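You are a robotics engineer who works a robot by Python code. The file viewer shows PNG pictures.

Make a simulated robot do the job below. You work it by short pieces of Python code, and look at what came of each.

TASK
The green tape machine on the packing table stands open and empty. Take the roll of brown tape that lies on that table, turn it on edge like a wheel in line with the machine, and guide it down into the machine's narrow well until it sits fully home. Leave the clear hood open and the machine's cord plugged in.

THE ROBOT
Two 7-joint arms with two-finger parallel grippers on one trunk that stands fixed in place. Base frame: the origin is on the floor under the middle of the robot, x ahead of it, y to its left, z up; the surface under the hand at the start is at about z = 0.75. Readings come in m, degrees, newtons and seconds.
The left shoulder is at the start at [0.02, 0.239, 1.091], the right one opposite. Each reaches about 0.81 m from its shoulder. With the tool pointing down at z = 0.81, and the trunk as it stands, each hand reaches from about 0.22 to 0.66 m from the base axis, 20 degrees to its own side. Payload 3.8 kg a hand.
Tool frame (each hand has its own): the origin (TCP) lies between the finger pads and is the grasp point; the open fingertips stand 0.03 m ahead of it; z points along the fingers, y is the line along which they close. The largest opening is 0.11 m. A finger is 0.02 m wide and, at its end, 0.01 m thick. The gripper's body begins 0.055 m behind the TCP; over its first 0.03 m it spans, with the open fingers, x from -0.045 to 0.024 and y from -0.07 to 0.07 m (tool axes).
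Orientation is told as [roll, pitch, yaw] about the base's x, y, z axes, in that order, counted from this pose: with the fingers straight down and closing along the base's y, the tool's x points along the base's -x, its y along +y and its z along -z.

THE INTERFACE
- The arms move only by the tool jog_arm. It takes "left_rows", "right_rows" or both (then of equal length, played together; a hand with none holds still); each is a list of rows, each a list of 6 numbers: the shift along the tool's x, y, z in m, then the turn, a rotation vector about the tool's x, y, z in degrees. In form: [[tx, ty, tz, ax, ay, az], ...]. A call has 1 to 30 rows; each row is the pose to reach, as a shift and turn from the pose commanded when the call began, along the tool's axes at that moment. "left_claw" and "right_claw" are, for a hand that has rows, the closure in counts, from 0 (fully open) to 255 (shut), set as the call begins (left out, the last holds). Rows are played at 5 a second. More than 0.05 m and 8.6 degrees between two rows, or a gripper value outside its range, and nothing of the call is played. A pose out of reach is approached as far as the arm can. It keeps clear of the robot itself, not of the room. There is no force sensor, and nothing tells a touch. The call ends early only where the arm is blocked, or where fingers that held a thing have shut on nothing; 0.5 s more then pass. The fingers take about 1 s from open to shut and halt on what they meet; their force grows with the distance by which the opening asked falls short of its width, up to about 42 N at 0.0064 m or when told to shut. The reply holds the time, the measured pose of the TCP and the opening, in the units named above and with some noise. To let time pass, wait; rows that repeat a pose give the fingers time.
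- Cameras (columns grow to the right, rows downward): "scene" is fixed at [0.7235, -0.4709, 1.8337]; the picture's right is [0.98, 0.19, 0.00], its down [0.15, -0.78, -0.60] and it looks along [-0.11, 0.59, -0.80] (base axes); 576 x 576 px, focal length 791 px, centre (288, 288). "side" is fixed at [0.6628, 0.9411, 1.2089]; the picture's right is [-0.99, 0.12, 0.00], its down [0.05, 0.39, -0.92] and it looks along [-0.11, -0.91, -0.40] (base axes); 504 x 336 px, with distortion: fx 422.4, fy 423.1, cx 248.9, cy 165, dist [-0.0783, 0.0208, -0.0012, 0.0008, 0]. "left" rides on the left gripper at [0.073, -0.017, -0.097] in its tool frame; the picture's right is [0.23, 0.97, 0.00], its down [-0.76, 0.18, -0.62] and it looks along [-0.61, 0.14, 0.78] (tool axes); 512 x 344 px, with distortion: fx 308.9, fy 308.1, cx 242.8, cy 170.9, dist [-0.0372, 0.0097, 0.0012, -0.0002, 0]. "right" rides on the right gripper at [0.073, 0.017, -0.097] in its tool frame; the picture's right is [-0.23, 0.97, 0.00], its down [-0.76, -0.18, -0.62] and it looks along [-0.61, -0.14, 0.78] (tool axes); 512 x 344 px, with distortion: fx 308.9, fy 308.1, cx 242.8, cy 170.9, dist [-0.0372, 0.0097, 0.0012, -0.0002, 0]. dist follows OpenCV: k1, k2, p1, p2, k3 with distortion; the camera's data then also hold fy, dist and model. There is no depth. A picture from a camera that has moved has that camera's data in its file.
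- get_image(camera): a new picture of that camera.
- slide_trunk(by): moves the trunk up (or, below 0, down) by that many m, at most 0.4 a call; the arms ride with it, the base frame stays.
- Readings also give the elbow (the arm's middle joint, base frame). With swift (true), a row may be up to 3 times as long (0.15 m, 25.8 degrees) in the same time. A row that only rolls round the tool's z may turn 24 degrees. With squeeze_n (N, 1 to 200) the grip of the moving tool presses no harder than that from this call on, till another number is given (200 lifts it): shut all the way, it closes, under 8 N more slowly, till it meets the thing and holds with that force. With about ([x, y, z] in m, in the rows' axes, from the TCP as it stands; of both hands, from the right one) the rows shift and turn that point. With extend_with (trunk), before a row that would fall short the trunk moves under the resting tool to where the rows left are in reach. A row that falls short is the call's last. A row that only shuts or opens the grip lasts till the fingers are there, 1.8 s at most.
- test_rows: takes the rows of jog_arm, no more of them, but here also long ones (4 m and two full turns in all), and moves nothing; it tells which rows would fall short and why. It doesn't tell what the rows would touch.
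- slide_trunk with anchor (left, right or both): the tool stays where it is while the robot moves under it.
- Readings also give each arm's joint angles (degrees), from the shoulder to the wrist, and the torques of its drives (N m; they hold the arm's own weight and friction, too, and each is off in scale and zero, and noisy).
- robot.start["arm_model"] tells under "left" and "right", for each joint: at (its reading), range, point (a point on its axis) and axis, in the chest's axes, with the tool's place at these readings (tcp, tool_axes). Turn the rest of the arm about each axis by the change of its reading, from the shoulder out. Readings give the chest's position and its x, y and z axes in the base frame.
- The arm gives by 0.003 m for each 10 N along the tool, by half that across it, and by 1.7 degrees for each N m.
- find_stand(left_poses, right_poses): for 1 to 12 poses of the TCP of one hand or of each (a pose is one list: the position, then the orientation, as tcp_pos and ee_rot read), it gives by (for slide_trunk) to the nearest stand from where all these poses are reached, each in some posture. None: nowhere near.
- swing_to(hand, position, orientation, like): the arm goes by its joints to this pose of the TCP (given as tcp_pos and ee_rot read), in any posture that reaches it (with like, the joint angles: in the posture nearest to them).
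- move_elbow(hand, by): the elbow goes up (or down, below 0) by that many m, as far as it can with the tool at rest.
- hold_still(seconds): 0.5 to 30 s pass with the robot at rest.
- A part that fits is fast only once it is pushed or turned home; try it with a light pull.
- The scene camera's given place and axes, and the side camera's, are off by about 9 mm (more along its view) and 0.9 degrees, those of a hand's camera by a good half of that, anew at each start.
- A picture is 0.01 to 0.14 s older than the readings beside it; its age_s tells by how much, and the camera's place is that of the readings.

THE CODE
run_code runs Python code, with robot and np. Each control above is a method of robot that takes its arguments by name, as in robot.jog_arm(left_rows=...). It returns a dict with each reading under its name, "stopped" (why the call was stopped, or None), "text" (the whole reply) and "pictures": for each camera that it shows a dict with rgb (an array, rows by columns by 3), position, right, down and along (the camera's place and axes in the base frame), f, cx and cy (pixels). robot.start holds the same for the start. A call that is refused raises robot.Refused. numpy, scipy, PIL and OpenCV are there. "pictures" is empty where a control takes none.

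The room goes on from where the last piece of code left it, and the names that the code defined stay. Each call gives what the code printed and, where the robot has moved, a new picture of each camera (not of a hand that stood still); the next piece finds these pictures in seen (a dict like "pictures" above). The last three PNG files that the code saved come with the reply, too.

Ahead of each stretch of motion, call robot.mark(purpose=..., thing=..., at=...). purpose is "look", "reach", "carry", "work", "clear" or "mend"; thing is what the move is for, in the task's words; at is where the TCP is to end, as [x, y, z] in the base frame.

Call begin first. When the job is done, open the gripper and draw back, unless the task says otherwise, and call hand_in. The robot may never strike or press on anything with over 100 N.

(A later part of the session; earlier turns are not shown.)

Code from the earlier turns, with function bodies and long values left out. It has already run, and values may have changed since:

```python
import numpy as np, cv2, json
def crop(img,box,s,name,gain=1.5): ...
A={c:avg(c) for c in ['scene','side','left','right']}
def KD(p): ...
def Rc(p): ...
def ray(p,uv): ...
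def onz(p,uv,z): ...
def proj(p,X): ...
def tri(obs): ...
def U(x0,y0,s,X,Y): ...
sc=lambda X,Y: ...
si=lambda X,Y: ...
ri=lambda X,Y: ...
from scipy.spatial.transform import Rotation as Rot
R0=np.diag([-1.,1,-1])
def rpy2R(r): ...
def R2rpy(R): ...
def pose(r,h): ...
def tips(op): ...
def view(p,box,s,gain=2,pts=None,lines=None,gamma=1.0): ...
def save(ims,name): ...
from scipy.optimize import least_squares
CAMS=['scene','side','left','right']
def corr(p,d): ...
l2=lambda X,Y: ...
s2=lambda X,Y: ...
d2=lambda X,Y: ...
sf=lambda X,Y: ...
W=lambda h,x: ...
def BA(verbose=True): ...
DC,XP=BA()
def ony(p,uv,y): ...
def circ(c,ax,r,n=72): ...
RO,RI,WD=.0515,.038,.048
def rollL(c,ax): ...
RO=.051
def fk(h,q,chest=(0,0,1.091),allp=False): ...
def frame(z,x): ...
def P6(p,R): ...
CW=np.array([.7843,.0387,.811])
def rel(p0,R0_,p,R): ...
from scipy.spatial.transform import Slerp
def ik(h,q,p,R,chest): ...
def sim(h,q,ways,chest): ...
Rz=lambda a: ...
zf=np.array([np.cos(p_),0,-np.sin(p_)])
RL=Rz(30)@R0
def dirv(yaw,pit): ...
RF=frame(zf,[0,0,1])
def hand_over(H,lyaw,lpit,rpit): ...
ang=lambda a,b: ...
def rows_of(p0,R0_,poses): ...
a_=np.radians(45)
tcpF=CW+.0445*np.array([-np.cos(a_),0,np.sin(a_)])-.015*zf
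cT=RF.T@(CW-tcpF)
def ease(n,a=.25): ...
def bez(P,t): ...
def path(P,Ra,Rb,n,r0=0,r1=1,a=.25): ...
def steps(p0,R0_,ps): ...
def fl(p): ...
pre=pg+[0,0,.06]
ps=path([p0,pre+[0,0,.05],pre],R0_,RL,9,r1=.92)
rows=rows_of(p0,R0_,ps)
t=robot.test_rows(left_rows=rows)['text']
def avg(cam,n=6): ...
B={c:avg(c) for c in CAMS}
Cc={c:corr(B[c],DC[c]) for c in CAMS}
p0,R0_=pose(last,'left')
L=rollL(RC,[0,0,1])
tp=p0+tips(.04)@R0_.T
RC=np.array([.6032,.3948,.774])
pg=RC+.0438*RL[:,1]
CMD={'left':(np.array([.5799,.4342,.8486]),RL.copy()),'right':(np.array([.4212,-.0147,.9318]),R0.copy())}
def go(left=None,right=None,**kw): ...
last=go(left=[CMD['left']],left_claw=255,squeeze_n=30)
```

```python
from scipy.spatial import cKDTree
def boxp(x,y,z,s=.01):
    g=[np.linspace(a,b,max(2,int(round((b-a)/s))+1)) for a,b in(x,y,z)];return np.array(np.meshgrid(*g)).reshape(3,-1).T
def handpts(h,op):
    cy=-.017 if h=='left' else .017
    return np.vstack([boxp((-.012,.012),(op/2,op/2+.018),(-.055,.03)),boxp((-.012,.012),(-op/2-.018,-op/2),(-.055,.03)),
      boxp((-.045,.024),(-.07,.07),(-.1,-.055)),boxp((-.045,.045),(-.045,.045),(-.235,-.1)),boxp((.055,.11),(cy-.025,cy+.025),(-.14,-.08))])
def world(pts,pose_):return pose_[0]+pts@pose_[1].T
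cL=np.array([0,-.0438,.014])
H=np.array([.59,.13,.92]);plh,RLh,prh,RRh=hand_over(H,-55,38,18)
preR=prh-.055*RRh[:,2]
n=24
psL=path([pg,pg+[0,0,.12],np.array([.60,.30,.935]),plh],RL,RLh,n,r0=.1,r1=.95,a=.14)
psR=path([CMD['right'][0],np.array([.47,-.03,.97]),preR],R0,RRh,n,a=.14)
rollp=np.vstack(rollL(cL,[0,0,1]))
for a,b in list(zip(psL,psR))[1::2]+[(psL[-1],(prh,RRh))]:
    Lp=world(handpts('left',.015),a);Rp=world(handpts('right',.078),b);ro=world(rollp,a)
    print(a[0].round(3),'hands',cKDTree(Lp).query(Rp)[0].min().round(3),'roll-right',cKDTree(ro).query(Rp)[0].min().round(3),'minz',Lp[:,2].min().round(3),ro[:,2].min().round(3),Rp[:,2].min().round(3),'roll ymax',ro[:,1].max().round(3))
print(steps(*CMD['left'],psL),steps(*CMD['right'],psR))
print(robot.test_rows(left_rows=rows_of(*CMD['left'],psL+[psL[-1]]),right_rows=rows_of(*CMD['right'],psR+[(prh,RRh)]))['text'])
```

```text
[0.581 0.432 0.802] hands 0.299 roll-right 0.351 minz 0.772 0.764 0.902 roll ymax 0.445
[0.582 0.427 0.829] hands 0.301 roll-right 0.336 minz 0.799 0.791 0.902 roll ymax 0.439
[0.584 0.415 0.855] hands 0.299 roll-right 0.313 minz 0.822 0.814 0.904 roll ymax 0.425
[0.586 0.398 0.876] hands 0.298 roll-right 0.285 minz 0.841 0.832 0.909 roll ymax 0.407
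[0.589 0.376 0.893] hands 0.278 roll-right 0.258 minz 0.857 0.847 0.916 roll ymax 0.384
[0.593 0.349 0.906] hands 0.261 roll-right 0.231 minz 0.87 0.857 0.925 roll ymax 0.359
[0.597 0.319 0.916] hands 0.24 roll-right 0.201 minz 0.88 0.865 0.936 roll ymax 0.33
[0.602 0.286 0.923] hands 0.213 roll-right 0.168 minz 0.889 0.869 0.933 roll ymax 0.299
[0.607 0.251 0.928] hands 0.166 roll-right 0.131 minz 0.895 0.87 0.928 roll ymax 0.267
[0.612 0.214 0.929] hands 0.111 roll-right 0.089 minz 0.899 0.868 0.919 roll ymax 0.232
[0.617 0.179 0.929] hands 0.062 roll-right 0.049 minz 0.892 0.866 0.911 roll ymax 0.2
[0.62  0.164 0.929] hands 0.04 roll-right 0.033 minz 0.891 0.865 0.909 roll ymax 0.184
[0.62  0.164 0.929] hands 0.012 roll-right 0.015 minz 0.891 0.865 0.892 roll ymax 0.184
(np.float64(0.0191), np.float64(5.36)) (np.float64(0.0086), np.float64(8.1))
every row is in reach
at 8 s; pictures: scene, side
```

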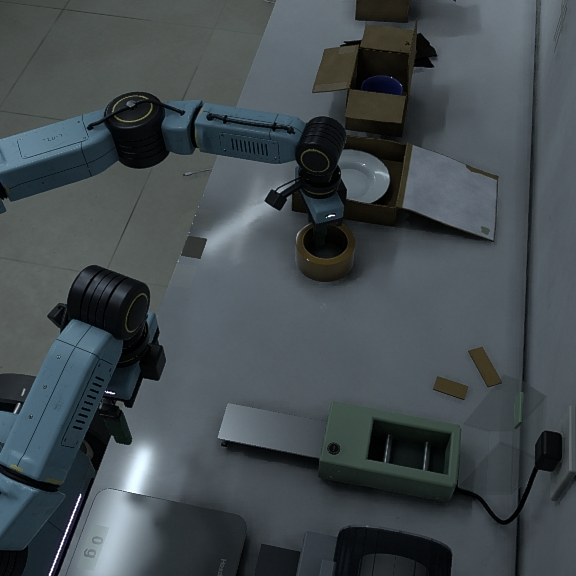

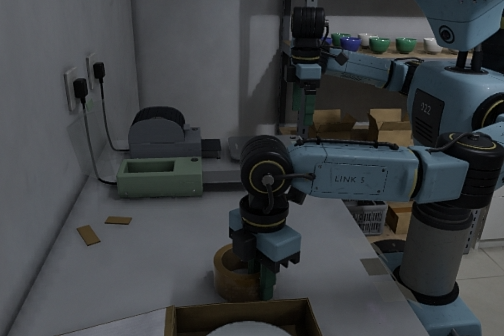

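```python
robot.mark(purpose='carry',thing='roll of brown tape',at=fl(plh))
last=go(left=psL,right=psR,right_claw=86);print(last['text'])
```

```text
left max step (np.float64(0.0191), np.float64(5.36))
right max step (np.float64(0.0086), np.float64(8.1))
left err mm [-26.1 190.1 -25.5] deg 52.74 open 0.0
right err mm [-61.2 -54.4  -8.8] deg 87.64 open 0.073
t: 10.4
left_tcp_pos: [0.5935, 0.3543, 0.9031]
left_ee_rot: [-11.1, -23.1, -4.2]
left_opening: 0.0
left_joint angles: [99.8, 49.8, -81.2, 69.6, 94.8, -82.3, 14.1]
left_joint torques: [17.77, -1.33, 6.61, -0.19, 0.18, 0.3, 0.01]
left_elbow: [0.2465, 0.468, 0.9857]
right_tcp_pos: [0.4731, -0.0089, 0.9589]
right_ee_rot: [9.1, 45.9, -69.1]
right_opening: 0.073
right_joint angles: [94.7, 26.8, -70.2, 82.6, -58.5, 76.0, -48.0]
right_joint torques: [17.7, -0.13, 7.47, -0.64, 0.36, -0.65, -0.07]
right_elbow: [0.3209, -0.3607, 0.9751]
left joints allow a turn about the tool's z of: [180.0, -160.0]
right joints allow a turn about the tool's z of: [270.0, -130.0]
trunk travel left (down, up): [-0.038, 0.532]
chest position: [-0.0001, -0.0004, 0.9418]
chest axes: [[1.0, 0.0, -0.0001], [0.0, 1.0, -0.0002], [0.0001, 0.0002, 1.0]]
stopped in row 12 (left hand): the held thing left the tool; the commanded pose is now the measured one
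Traceback (most recent call last):
  File "code18", line 3, in <module>
    last=go(left=psL,right=psR,right_claw=86);print(last['text'])
  File "code16", line 14, in go
    if r['stopped']: print(r['text']);raise RuntimeError(r['stopped'])
                                      ^^^^^^^^^^^^^^^^^^^^^^^^^^^^^^^^
RuntimeError: stopped in row 12 (left hand): the held thing left the tool; the commanded pose is now the measured one
at 10 s; pictures: scene, right, left, side
```

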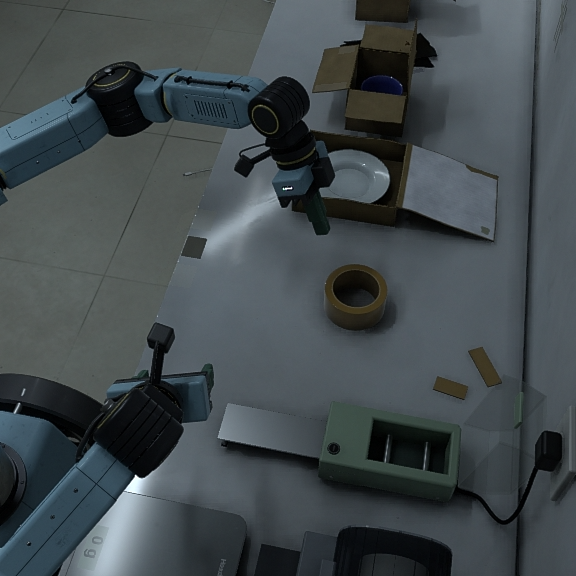

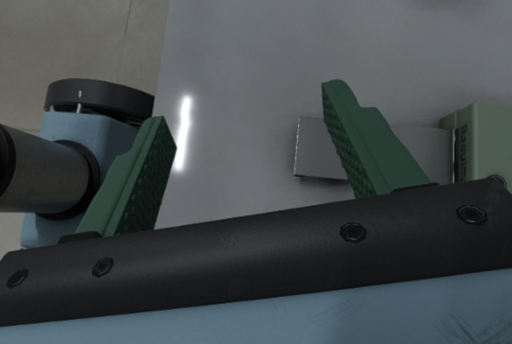

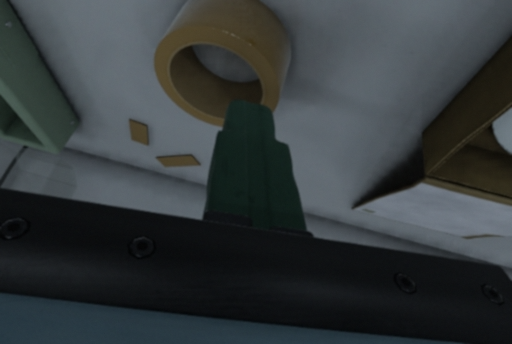

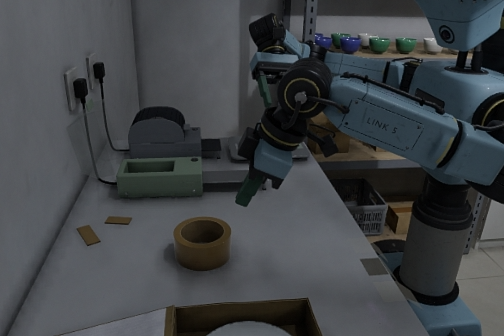

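```python
import os
print(sorted(os.listdir('.')))
B={c:avg(c) for c in CAMS};Cc={c:corr(B[c],DC[c]) for c in CAMS}
X,e=tri([(Cc['scene'],np.array([355.5,287.5])),(Cc['side'],np.array([202,230.5])),(Cc['left'],np.array([216,77.]))]);print(X,e)
L=rollL([X[0],X[1],.774],[0,0,1])
save([view(Cc['scene'],(313,253,398,338),6,2,lines=L),view(Cc['side'],(160,200,245,285),6,2,lines=L),view(Cc['left'],(140,0,310,170),3,2,lines=L)],'a.png')
save([view(Cc['scene'],(313,253,398,338),6,2),view(Cc['side'],(160,200,245,285),6,2),view(Cc['left'],(140,0,330,250),3,2.5)],'b.png')
```

```text
['.link', '.mark', '.new', '.shown', 'a.png', 'b.png', 'c.png', 'now.json', 'pics', 'printed.txt']
[0.6656892  0.30514567 0.79571777] [array([-0.9,  0.9]), array([1. , 1.2]), array([-0.9,  5.2])]
at 10 s; pictures: a.png, b.png
```

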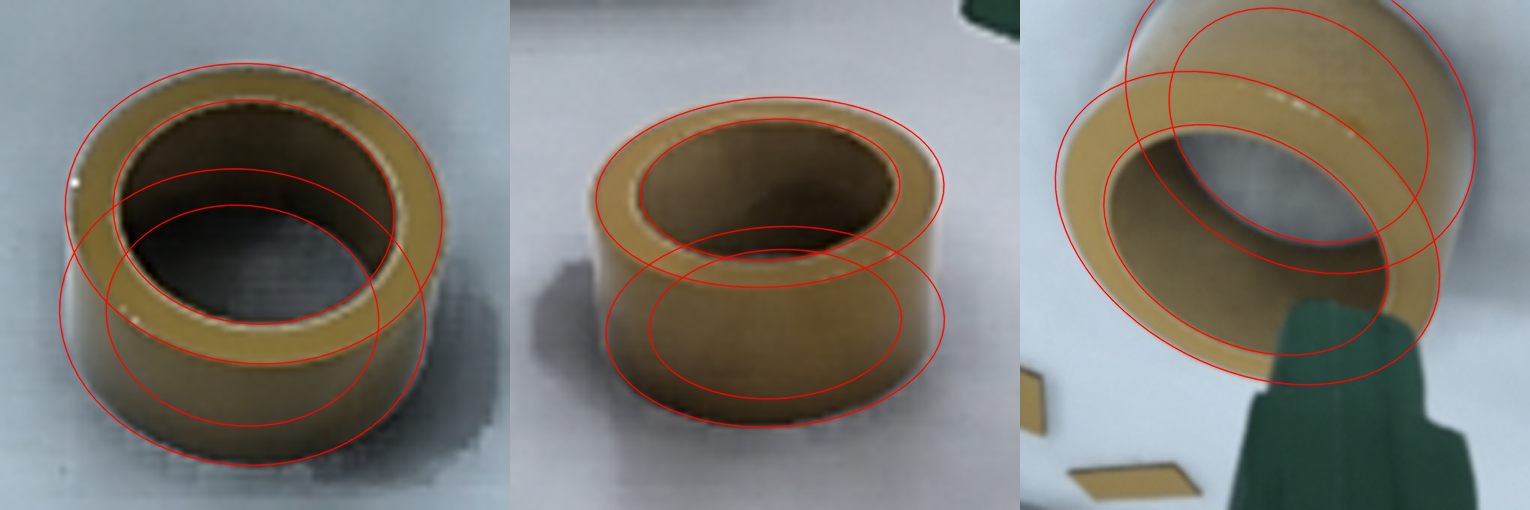

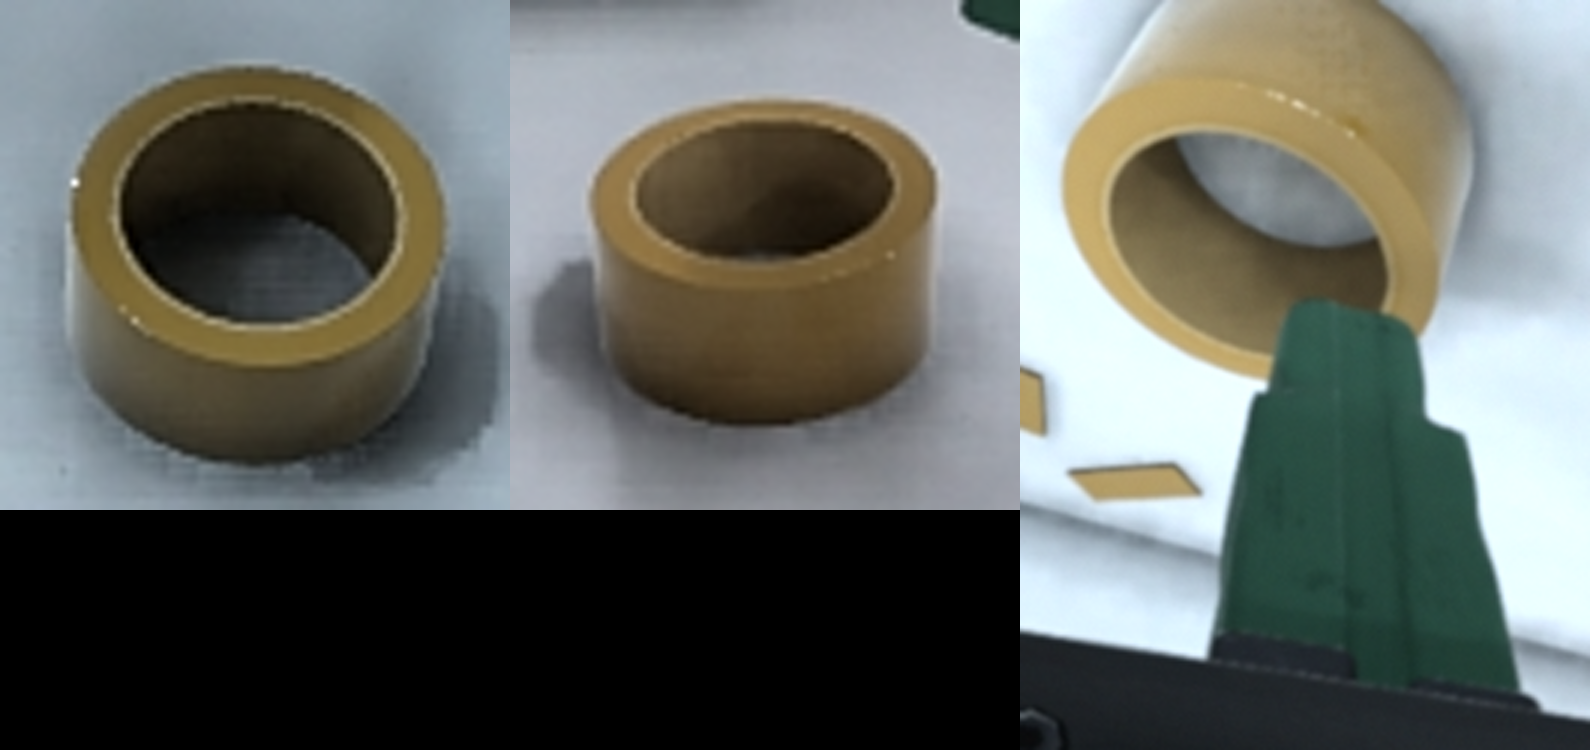

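```python
def toolcam(h):
    p=corr(A[h],DC[h]);q=dict(p);pp,RR=(np.array([.4359,.3893,1.0681]),R0) if h=='left' else (np.array([.4218,-.0147,1.0821]),R0)
    q['position']=RR.T@(p['position']-pp)
    for k in('right','down','along'):q[k]=RR.T@p[k]
    return q
TC={h:toolcam(h) for h in('left','right')}
def fitroll(obs,c0,ax0,prior=None):
    ax0=np.array(ax0,float);a=np.cross(ax0,[1,0,0]);a/=np.linalg.norm(a);b=np.cross(ax0,a)
    def f(x):
        ax=ax0+x[3]*a+x[4]*b;ax/=np.linalg.norm(ax);r=[]
        for p,s,rad,uv in obs:
            q=proj(p,circ(x[:3]+s*WD/2*ax,ax,rad,361));uv=np.array(uv,float)
            i=np.clip(cKDTree(q).query(uv)[1],1,359);t=q[i+1]-q[i-1];t/=np.linalg.norm(t,axis=1)[:,None];d=uv-q[i]
            r+=list(d[:,0]*t[:,1]-d[:,1]*t[:,0])
        if prior: r+=[x[3]/prior,x[4]/prior]
        return np.array(r)
    s=least_squares(f,np.r_[c0,0,0],x_scale=[.001]*3+[.02]*2);ax=ax0+s.x[3]*a+s.x[4]*b
    return s.x[:3],ax/np.linalg.norm(ax),np.sqrt(np.mean(s.fun**2))
p=TC['left']
print(fitroll([(p,-1,RI,[(7,110),(22,68),(60,43),(100,38),(150,48),(200,81),(228,125),(232,160),(20,165),(50,195)]),(p,-1,RO,[(165,0),(225,42),(262,100),(273,150)]),(p,1,RI,[(71,70),(86,120),(125,150),(180,160)])],cL,[0,0,1]))
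print(fitroll([(Cc['left'],1,RI,[U(140,0,3,x-1020,y) for x,y in[(1110,205),(1140,148),(1205,131),(1300,157),(1370,220),(1388,275),(1265,352),(1190,322),(1130,262)]]),(Cc['scene'],1,RI,[U(313,253,6,x,y) for x,y in[(121,205),(255,102),(398,222),(265,324)]]),(Cc['side'],1,RI,[U(160,200,6,x-510,y) for x,y in[(637,195),(770,121),(893,185),(760,261)]])],[.667,.305,.774],[0,0,1]))
```

```text
(array([ 0.00019143, -0.04374857,  0.01528037]), array([-0.02505059, -0.00455676,  0.9996758 ]), np.float64(1.2224286751244606))
(array([0.6668099 , 0.30640171, 0.77300502]), array([ 0.02432668, -0.0185021 ,  0.99953283]), np.float64(0.34582572631781194))
at 10 s; pictures: none, as the robot has not moved
```

```python
def tcp_from_cam(h,p):
    a=A[h];pp=np.array([.4359,.3893,1.0681]) if h=='left' else np.array([.4218,-.0147,1.0821])
    Rs=rpy2R([0,-.06,0]);M=Rc(a)@Rs;off=Rs.T@(a['position']-pp)
    u,_,vt=np.linalg.svd(Rc(p).T@M);R=u@vt;return p['position']-R@off,R
for h in('left','right'):
    p,R=tcp_from_cam(h,B[h]);print(h,p.round(4),R2rpy(R).round(2));CMD[h]=(p,R)
RC=np.array([.6668,.3058,.774])
RL=frame(dirv(-25,67),[0,0,-1]);cL=np.array([0,0,.016]);pg=RC-RL@cL
aL=RL.T@np.array([0,0,-1.]);fL=RL.T@dirv(-25,0)
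def left_for(H,RRh,beta):
    a=RRh[:,1];b=np.radians(beta);f=-np.cos(b)*RRh[:,2]+np.sin(b)*RRh[:,0]
    R=np.c_[a,f,np.cross(a,f)]@np.c_[aL,fL,np.cross(aL,fL)].T;return H-R@cL,R
H=np.array([.59,.16,.90]);_,_,prh,RRh=hand_over(H,-55,42,18);plh,RLh=left_for(H,RRh,30);preR=prh-.055*RRh[:,2]
print(plh,RLh.round(2),ang(RL,RLh),ang(CMD['right'][1],RRh))
pre=pg-.062*RL[:,2]
ways=[(pre,RL),(pg,RL),(pg+[0,0,.04],RL),(plh,RLh),(plh-.08*RLh[:,2],RLh)]
sim('left',[99.8,49.8,-81.2,69.6,94.8,-82.3,14.1],ways,(0,0,.9418))
waysR=[(preR,RRh),(prh,RRh),(tcpF+[0,0,.075],RF),(tcpF,RF)]
sim('right',[94.7,26.8,-70.2,82.6,-58.5,76.0,-48.0],waysR,(0,0,.9418))
print(robot.test_rows(left_rows=rows_of(*CMD['left'],ways))['text'],robot.test_rows(right_rows=rows_of(*CMD['right'],waysR))['text'])
Lp=world(handpts('left',.11),(plh,RLh));Rp=world(handpts('right',.073),(prh,RRh));print(cKDTree(Lp).query(Rp)[0].min(),Lp[:,2].min(),Rp[:,2].min())
print(world(handpts('left',.11),(pg,RL))[:,2].min(),world(handpts('left',.11),(pre,RL))[:,2].min())
```

```text
left [0.5934 0.3531 0.9031] [-11.04 -23.3   -4.38]
right [ 0.4727 -0.0096  0.9586] [  8.88  45.95 -68.93]
[0.5847357  0.17383655 0.90606935] [[ 0.32  0.89  0.33]
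 [ 0.48  0.15 -0.86]
 [-0.82  0.43 -0.38]] 79.53720156512641 89.56706269570208
[0.639 0.319 0.846] [ 95.  40. -84.  59.  91. -77.  -5.] 0.0001 elbow [0.286 0.421 0.969]
[0.661 0.308 0.789] [ 90.  35. -85.  52.  90. -71.  -8.] 0.0001 elbow [0.301 0.399 0.944]
[0.661 0.308 0.829] [ 94.  34. -84.  51.  91. -75.  -9.] 0.0 elbow [0.303 0.395 0.963]
[0.585 0.174 0.906] [ 75.  46. -58.  80. 121. -56. -75.] 0.0 elbow [0.259 0.452 0.893]
[0.558 0.243 0.936] [ 75.  54. -55.  81. 126. -63. -77.] 0.0 elbow [0.226 0.486 0.905]
[0.538 0.072 0.947] [  97.   25.  -87.  100. -128.   32.   92.] 0.0001 elbow [ 0.322 -0.349  0.978]
[0.571 0.114 0.93 ] [  95.   16.  -89.   87. -127.   28.   89.] 0.0001 elbow [ 0.336 -0.301  0.971]
[0.739 0.039 0.923] [ 100.  -11. -105.   35. -135.   47.   73.] 0.0002 elbow [ 0.328 -0.15   0.986]
[0.739 0.039 0.848] [  93.  -11. -109.   36. -143.   45.   82.] 0.0001 elbow [ 0.331 -0.15   0.949]
every row is in reach every row is in reach
0.03090523805727317 0.8282487732106193 0.8695520589211367
0.7564241585097946 0.8134954594238459
at 10 s; pictures: scene, side
```

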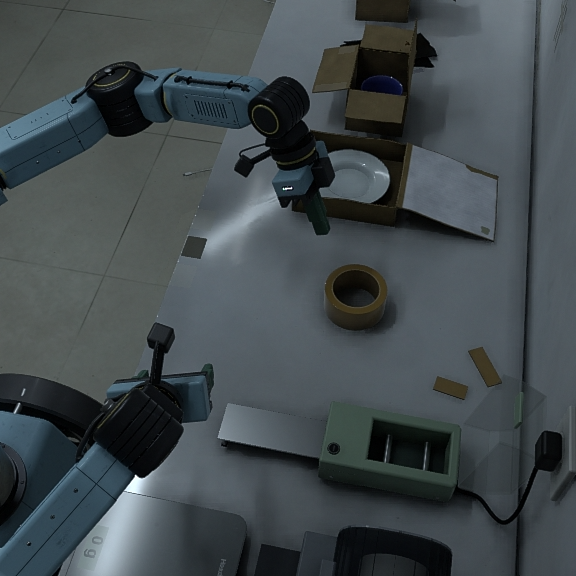

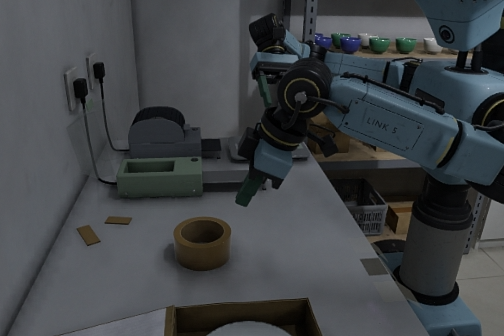

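```python
pre=pg-.056*RL[:,2]+[0,0,.001]
robot.mark(purpose='mend',thing='roll of brown tape',at=fl(pre))
last=go(left=path([CMD['left'][0],pre-.03*RL[:,2],pre],CMD['left'][1],RL,6),left_claw=0,squeeze_n=200)
B={c:avg(c,4) for c in CAMS};Cc={c:corr(B[c],DC[c]) for c in CAMS}
pp=tcp_from_cam('left',B['left']);print(pp[0]-pre,R2rpy(pp[1]),R2rpy(RL))
L=rollL(RC,[0,0,1]);tp=world(tips(.11),pp)
save([view(Cc['left'],(0,0,512,260),2.5,2,tp,L)],'a.png')
save([view(Cc['scene'],(300,220,405,345),6,2,tp,L),view(Cc['side'],(150,180,265,285),6,2,tp,L)],'b.png')
save([view(Cc['left'],(90,0,420,240),4,2.2)],'c.png')
```

```text
left max step (np.float64(0.0216), np.float64(3.94))
left err mm [-1.   1.5  0.3] deg 0.19 open 0.1102
[0.00022625 0.00106723 0.00091847] [ -0.21805245 -23.08373277 -24.96631325] [-1.59027734e-15 -2.30000000e+01 -2.50000000e+01]
at 12 s; pictures: scene, left, side, a.png, b.png, c.png
```

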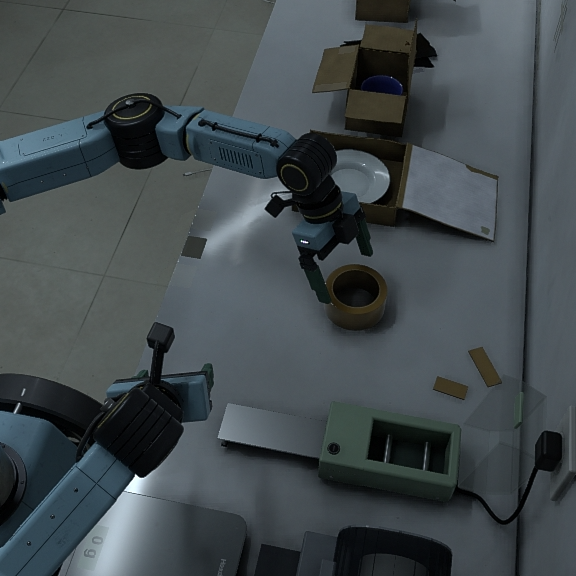

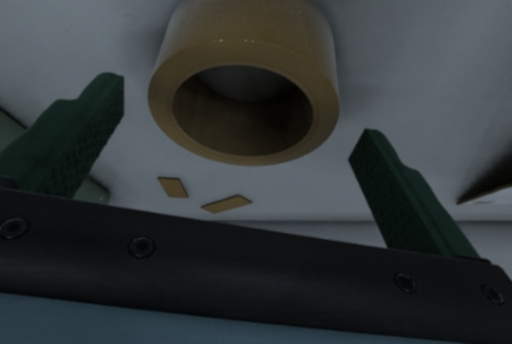

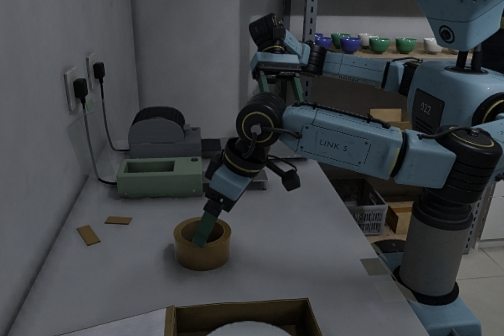

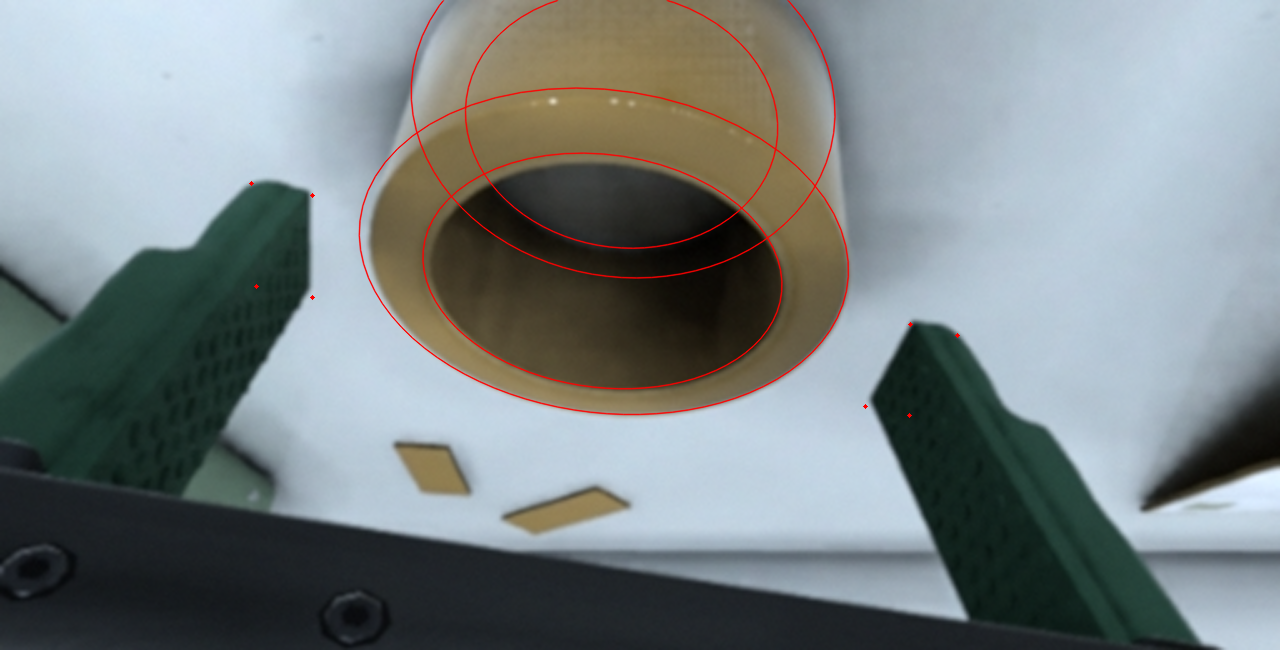

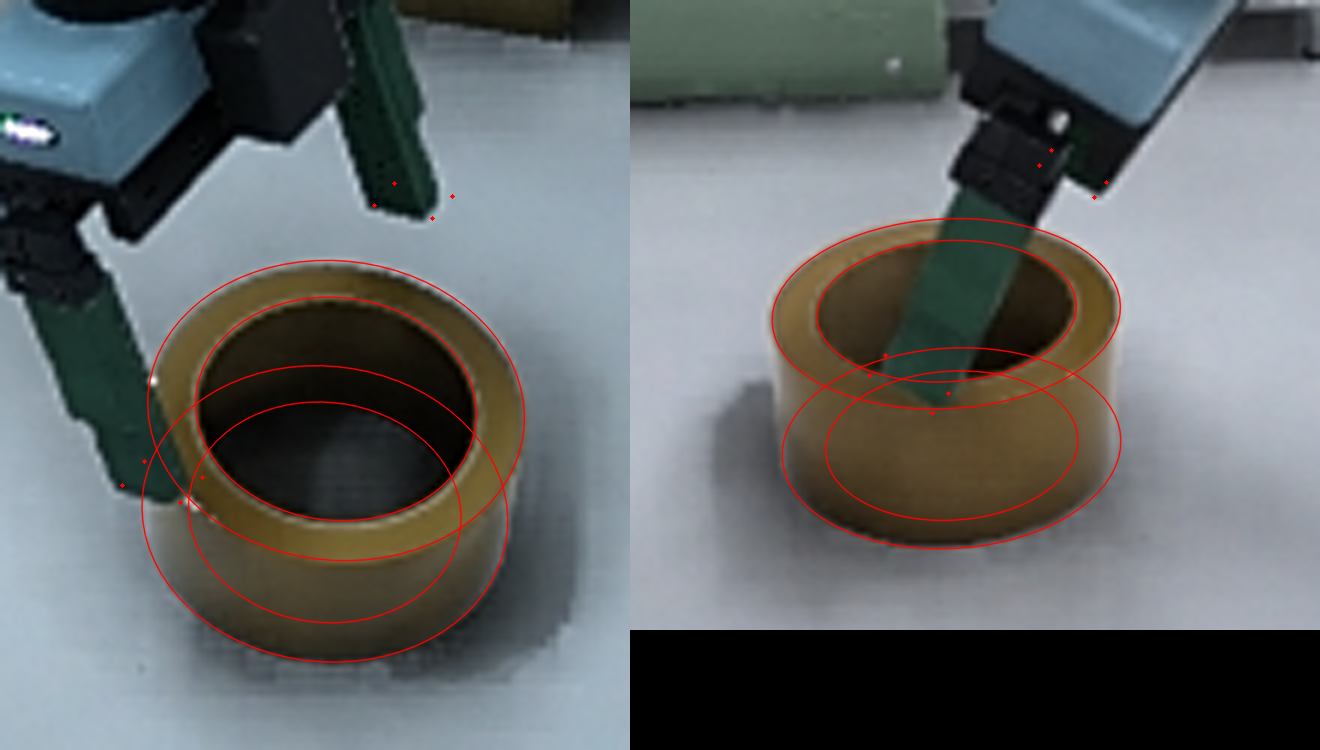

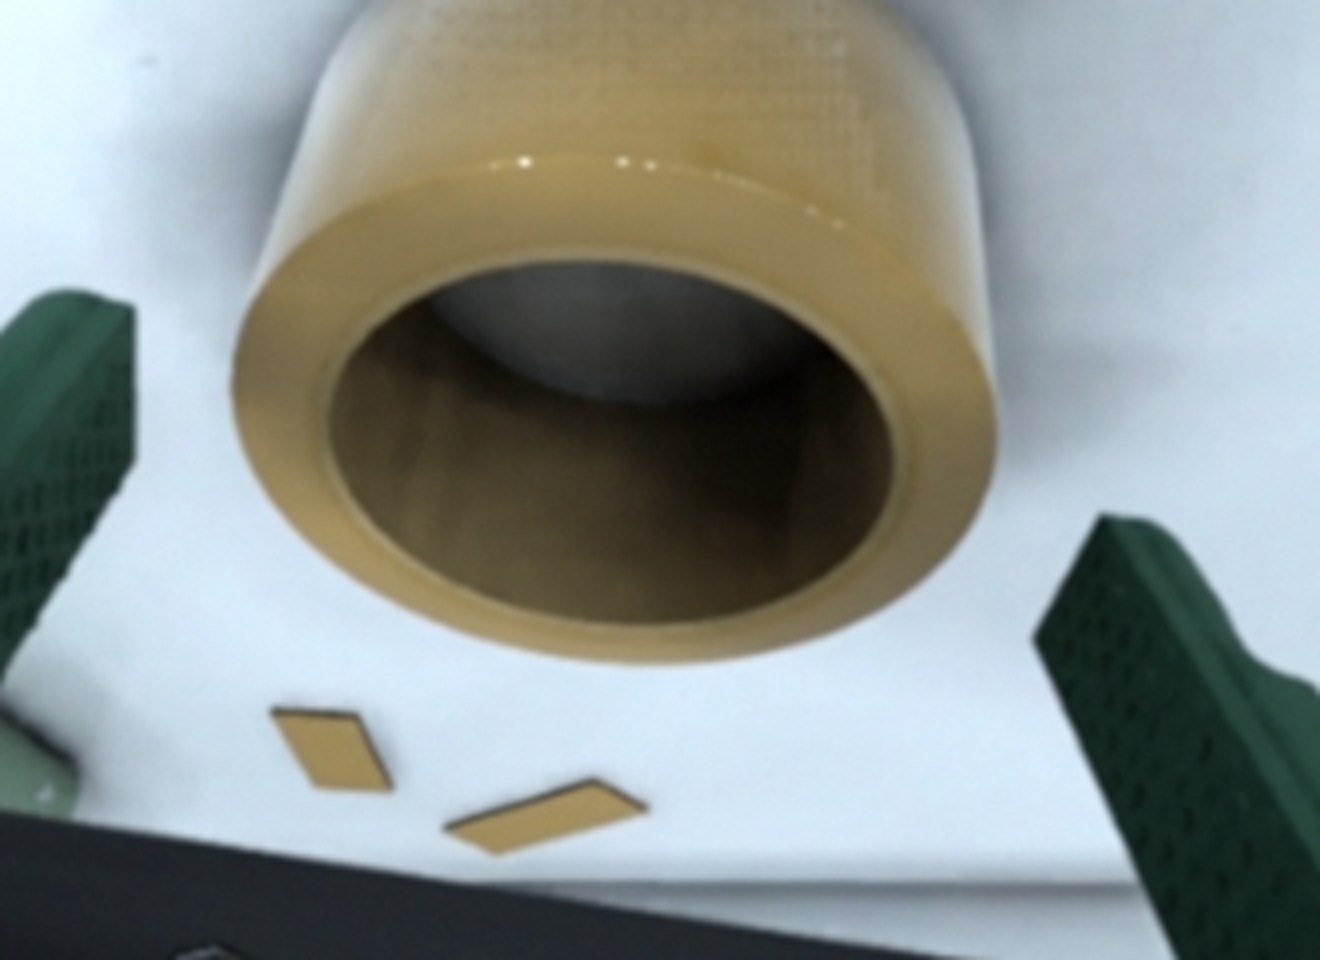

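```python
p=TC['left'];u=lambda L:[U(90,0,4,*q) for q in L]
inner=u([(329,425),(370,330),(450,280),(580,260),(720,283),(830,345),(893,460),(850,555),(760,607),(640,624),(480,593),(370,515)])
outer=u([(232,385),(270,495),(370,590),(500,645),(650,665),(800,640),(930,565),(998,430)])
print(fitroll([(p,-1,RI,inner),(p,-1,.0505,outer)],cL+[0,0,.056],aL,prior=.005),aL)
for q,uv in[([.01,-.055,.03],U(80,60,6,263,98)),([-.01,-.055,.03],U(80,60,6,264,330)),([.01,.055,.03],U(335,115,6,181,82)),([-.01,.055,.03],U(335,115,6,79,270))]:
    print(q,onz(p,uv,.03).round(4))
print(pp[1].T@(RC-pp[0]))
```

```text
(array([-0.0014168 ,  0.00055938,  0.0760976 ]), array([ 0.39140803, -0.00161964,  0.92021581]), np.float64(0.5291588748742919)) [0.39073113 0.         0.92050485]
[0.01, -0.055, 0.03] [[ 0.0107 -0.0554  0.03  ]]
[-0.01, -0.055, 0.03] [[-0.008  -0.0554  0.03  ]]
[0.01, 0.055, 0.03] [[0.0106 0.0552 0.03  ]]
[-0.01, 0.055, 0.03] [[-0.0083  0.0553  0.03  ]]
[ 0.0006317  -0.00079844  0.07386456]
at 12 s; pictures: none, as the robot has not moved
```

```python
pg=CMD['left'][0]+RL@np.array([-.001,.0002,.058])
robot.mark(purpose='mend',thing='roll of brown tape',at=fl(pg))
last=go(left=path([CMD['left'][0],pg],RL,RL,5))
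assert np.linalg.norm(np.array(last['left_tcp_pos'])-pg)<.004
last=go(left=[CMD['left']],left_claw=255)
G0=avg('left',3)
assert .095<last['left_opening']<.106
up=pg+[0,0,.025]
robot.mark(purpose='mend',thing='roll of brown tape',at=fl(up))
last=go(left=path([pg,up],RL,RL,3));print(last['text'])
G1=avg('left',3)
save([view(G0,(0,0,512,260),1.6,2),view(G1,(0,0,512,260),1.6,2)],'a.png')
```

```text
left max step (np.float64(0.0145), np.float64(0.0))
left err mm [-2.  -0.  -0.7] deg 0.22 open 0.1102
left max step (np.float64(0.0), np.float64(0.0))
left err mm [-2.1 -0.  -0.9] deg 0.19 open 0.1018
left max step (np.float64(0.0099), np.float64(0.0))
left err mm [ 1.1 -0.  -0.5] deg 0.21 open 0.1018
t: 15.6
left_tcp_pos: [0.6639, 0.3079, 0.8128]
left_ee_rot: [-0.1, -22.9, -24.8]
left_opening: 0.1018
left_joint angles: [91.5, 34.0, -83.0, 50.4, 89.5, -74.2, -9.0]
left_joint torques: [22.74, -0.83, 6.22, 0.0, 0.15, 0.31, -0.06]
left_elbow: [0.3028, 0.3946, 0.9541]
right_tcp_pos: [0.4732, -0.0088, 0.959]
right_ee_rot: [9.0, 45.9, -68.7]
right_opening: 0.073
right_joint angles: [94.5, 26.8, -70.3, 82.8, -58.6, 75.8, -48.2]
right_joint torques: [17.35, -0.09, 7.47, -0.55, 0.34, -0.67, -0.02]
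right_elbow: [0.3186, -0.3596, 0.9779]
left joints allow a turn about the tool's z of: [160.0, -180.0]
trunk travel left (down, up): [-0.038, 0.532]
chest position: [0.0003, 0.0006, 0.944]
chest axes: [[1.0, 0.0, -0.0002], [0.0, 1.0, -0.0001], [0.0002, 0.0001, 1.0]]
at 16 s; pictures: scene, left, side, a.png
```

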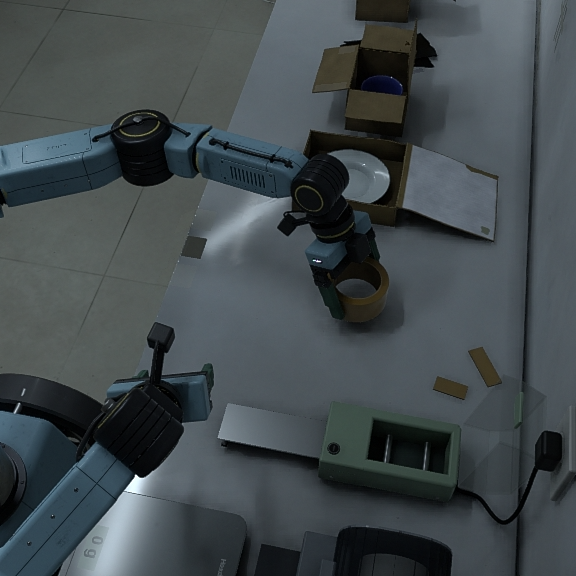

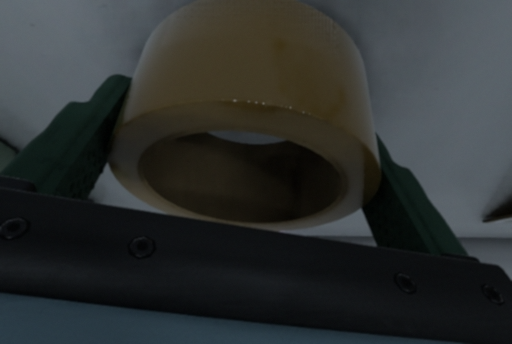

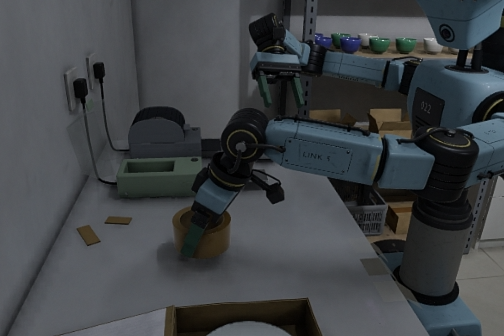

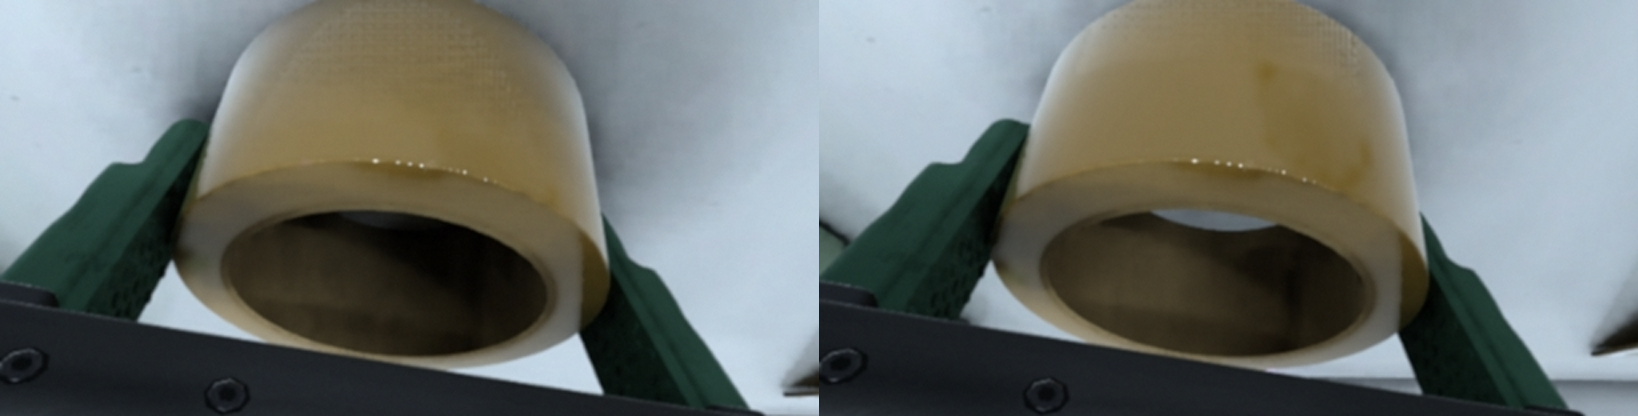

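```python
u=lambda L:[U(0,0,1.6,x-819,y) for x,y in L]
c_,a__,e=fitroll([(TC['left'],-1,RI,u([(1047,262),(1080,228),(1150,210),(1220,210),(1300,232),(1350,268),(1365,298),(1340,336),(1280,354),(1220,354),(1140,335),(1075,300)])),(TC['left'],1,RI,u([(1155,213),(1200,229),(1240,231),(1277,226)]))],cL,aL);print(c_,a__,e)
cL=np.array([0,0,.018])
H=np.array([.59,.16,.905]);_,_,prh,RRh=hand_over(H,-55,42,18);plh,RLh=left_for(H,RRh,30);preR=prh-.055*RRh[:,2]
n=15
psL=path([up,up+[-.01,-.02,.075],plh],RL,RLh,n,r0=.04,a=.22)
psR=path([CMD['right'][0],preR],CMD['right'][1],RRh,n,a=.22)
rollp=np.vstack(rollL(cL,aL));ok=[]
for a,b in zip(psL,psR):
    Lp=world(handpts('left',.102),a);Rp=world(handpts('right',.073),b);ro=world(rollp,a)
    ok.append([cKDTree(Lp).query(Rp)[0].min(),cKDTree(ro).query(Rp)[0].min(),Lp[:,2].min(),ro[:,2].min(),Rp[:,2].min()])
ok=np.min(ok,0);print(ok.round(3));assert (ok>[.03,.02,.775,.77,.85]).all()
robot.mark(purpose='carry',thing='roll of brown tape',at=fl(plh))
last=go(left=psL,right=psR);print(last['text'])
B={c:avg(c,4) for c in CAMS};Cc={c:corr(B[c],DC[c]) for c in CAMS}
L=rollL(H,RRh[:,1])
save([view(Cc['right'],(0,0,512,260),1.6,2,lines=L),view(Cc['left'],(0,0,512,260),1.6,2,lines=L)],'a.png')
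save([view(Cc['scene'],(230,265,340,375),6,2,lines=L),view(Cc['side'],(190,105,300,215),6,2,lines=L)],'b.png')
save([view(Cc['right'],(100,0,420,230),4,2)],'c.png')
```

```text
[-0.00111267  0.00121517  0.01884425] [0.39151384 0.03176129 0.91962391] 1.448428578043321
[0.067 0.032 0.784 0.776 0.892]
left max step (np.float64(0.019), np.float64(6.72))
right max step (np.float64(0.0085), np.float64(7.27))
left err mm [-0.5 -1.4  0.2] deg 0.08 open 0.1018
right err mm [0.3 2.  2.2] deg 0.24 open 0.073
t: 19.0
left_tcp_pos: [0.5836, 0.1742, 0.912]
left_ee_rot: [48.7, -55.0, -123.5]
left_opening: 0.1018
left_joint angles: [74.1, 45.2, -56.0, 80.2, 119.5, -57.5, -73.9]
left_joint torques: [19.39, 1.12, 7.69, 1.94, 1.02, 0.8, 0.02]
left_elbow: [0.2615, 0.4525, 0.8904]
right_tcp_pos: [0.5387, 0.0744, 0.954]
right_ee_rot: [-64.9, 42.5, 159.5]
right_opening: 0.073
right_joint angles: [95.2, 24.5, -84.0, 99.1, -125.9, 34.3, 88.9]
right_joint torques: [16.58, 0.42, 8.31, -0.83, -0.58, -0.79, -0.07]
right_elbow: [0.3241, -0.3455, 0.9731]
left joints allow a turn about the tool's z of: [100.0, -270.0]
right joints allow a turn about the tool's z of: [140.0, -320.0]
trunk travel left (down, up): [-0.038, 0.532]
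chest position: [-0.0007, -0.0003, 0.9409]
chest axes: [[1.0, 0.0, 0.0], [0.0, 1.0, -0.0001], [0.0, 0.0001, 1.0]]
at 19 s; pictures: scene, right, left, side, a.png, b.png, c.png
```

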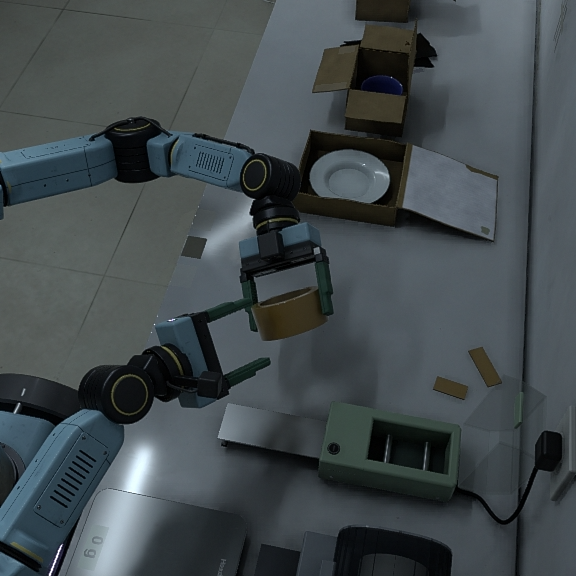

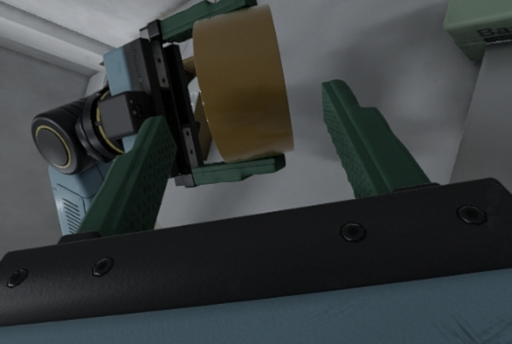

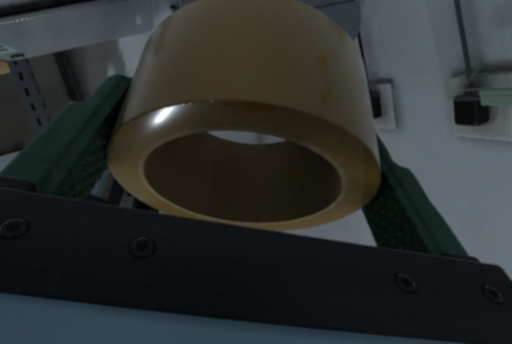

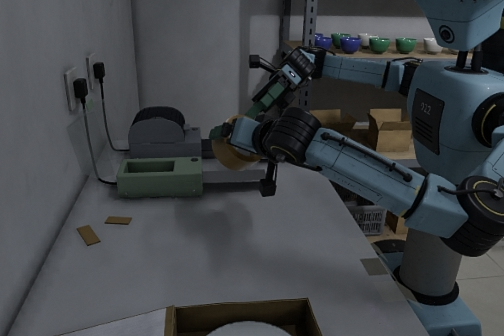

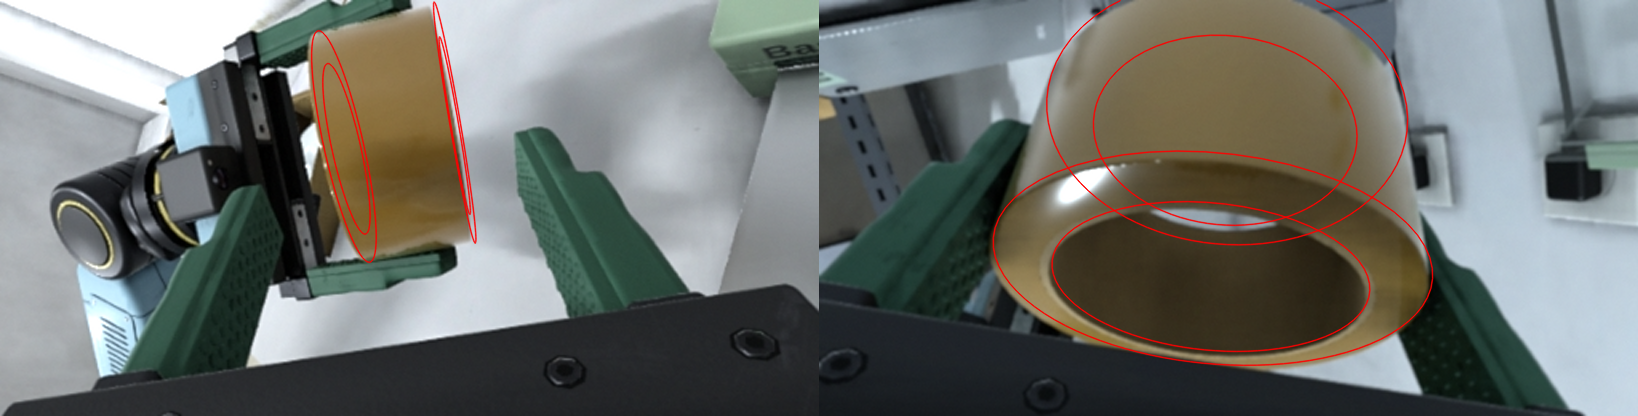

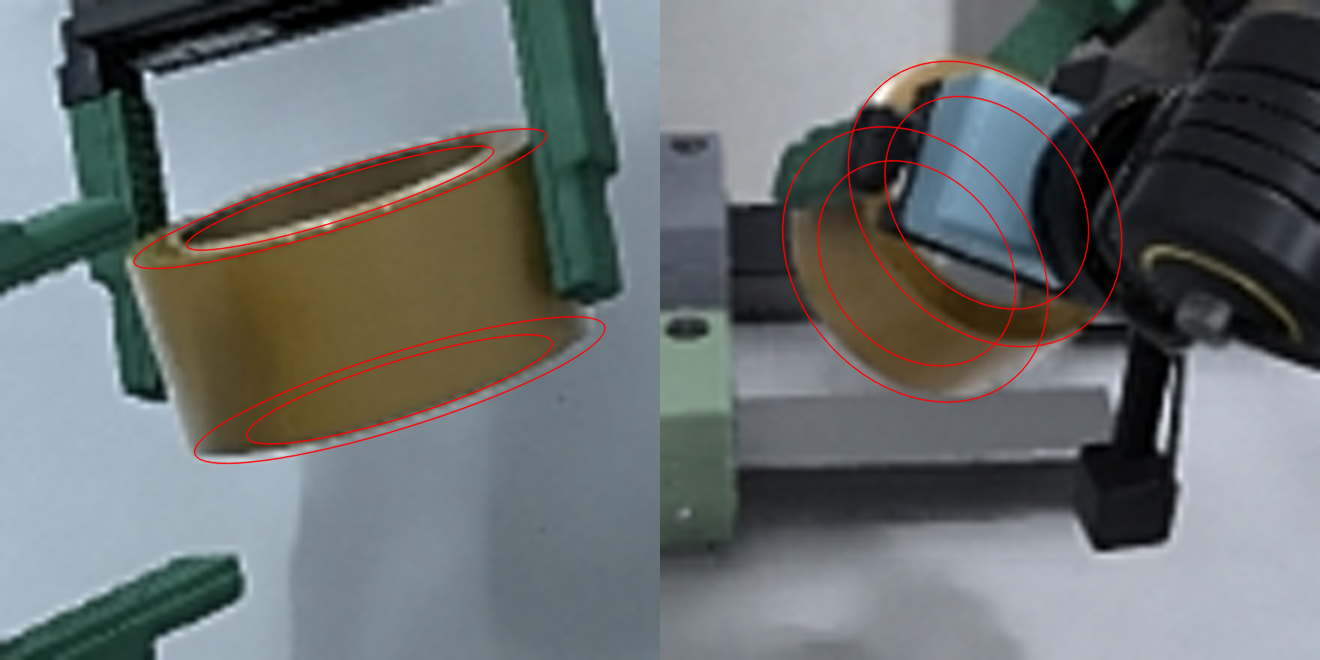

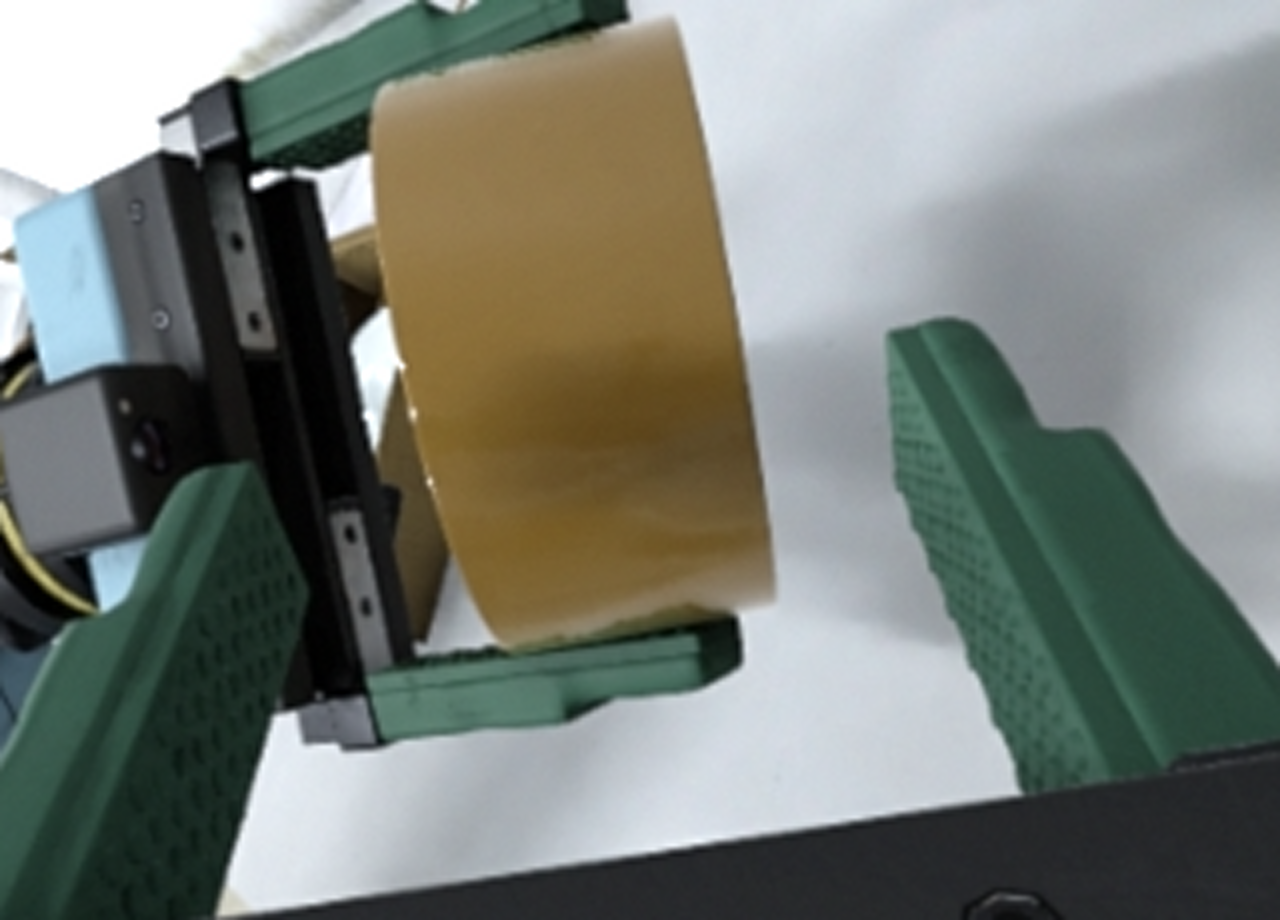

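```python
u=lambda L:[U(100,0,4,*q) for q in L];us=lambda L:[U(230,265,6,*q) for q in L];ud=lambda L:[U(190,105,6,x-660,y) for x,y in L]
obs=[(Cc['right'],-1,.0505,u([(385,86),(371,130),(378,240),(402,365),(428,480),(460,570),(492,630),(515,651)])),
(Cc['right'],1,.0505,u([(684,50),(703,160),(730,300),(753,440),(772,560)])),
(Cc['scene'],1,.0505,us([(200,448),(260,452),(400,417),(520,368),(590,322)])),
(Cc['scene'],-1,RI,us([(180,244),(240,246),(330,222),(430,185),(484,151),(400,156),(260,199)])),
(Cc['side'],1,.0505,ud([(789,240),(820,325),(880,380),(950,396)])),(Cc['side'],-1,.0505,ud([(950,59),(885,82)]))]
c_,a__,e=fitroll(obs,H,RRh[:,1]);print(c_,a__,RRh[:,1],e)
pp=tcp_from_cam('right',B['right']);print(pp[0]-preR,ang(pp[1],RRh))
print('in right tool',pp[1].T@(c_-pp[0]),pp[1].T@a__,'want',cT)
ppl=tcp_from_cam('left',B['left']);print('in left tool',ppl[1].T@(c_-ppl[0]),ppl[1].T@a__)
```

```text
[0.58947892 0.15948753 0.90557143] [ 0.42678036 -0.62604572 -0.65262951] [ 0.42625036 -0.6087486  -0.66913061] 0.6276005798567649
[0.00053978 0.00031815 0.00048917] 0.20660412081794158
in right tool [-0.01902894 -0.00021607  0.10910318] [ 0.01773193  0.99972235 -0.01551751] want [-0.01880651  0.          0.0553307 ]
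in left tool [0.00016739 0.000418   0.01840995] [0.37153705 0.00353509 0.9284114 ]
at 19 s; pictures: none, as the robot has not moved
```

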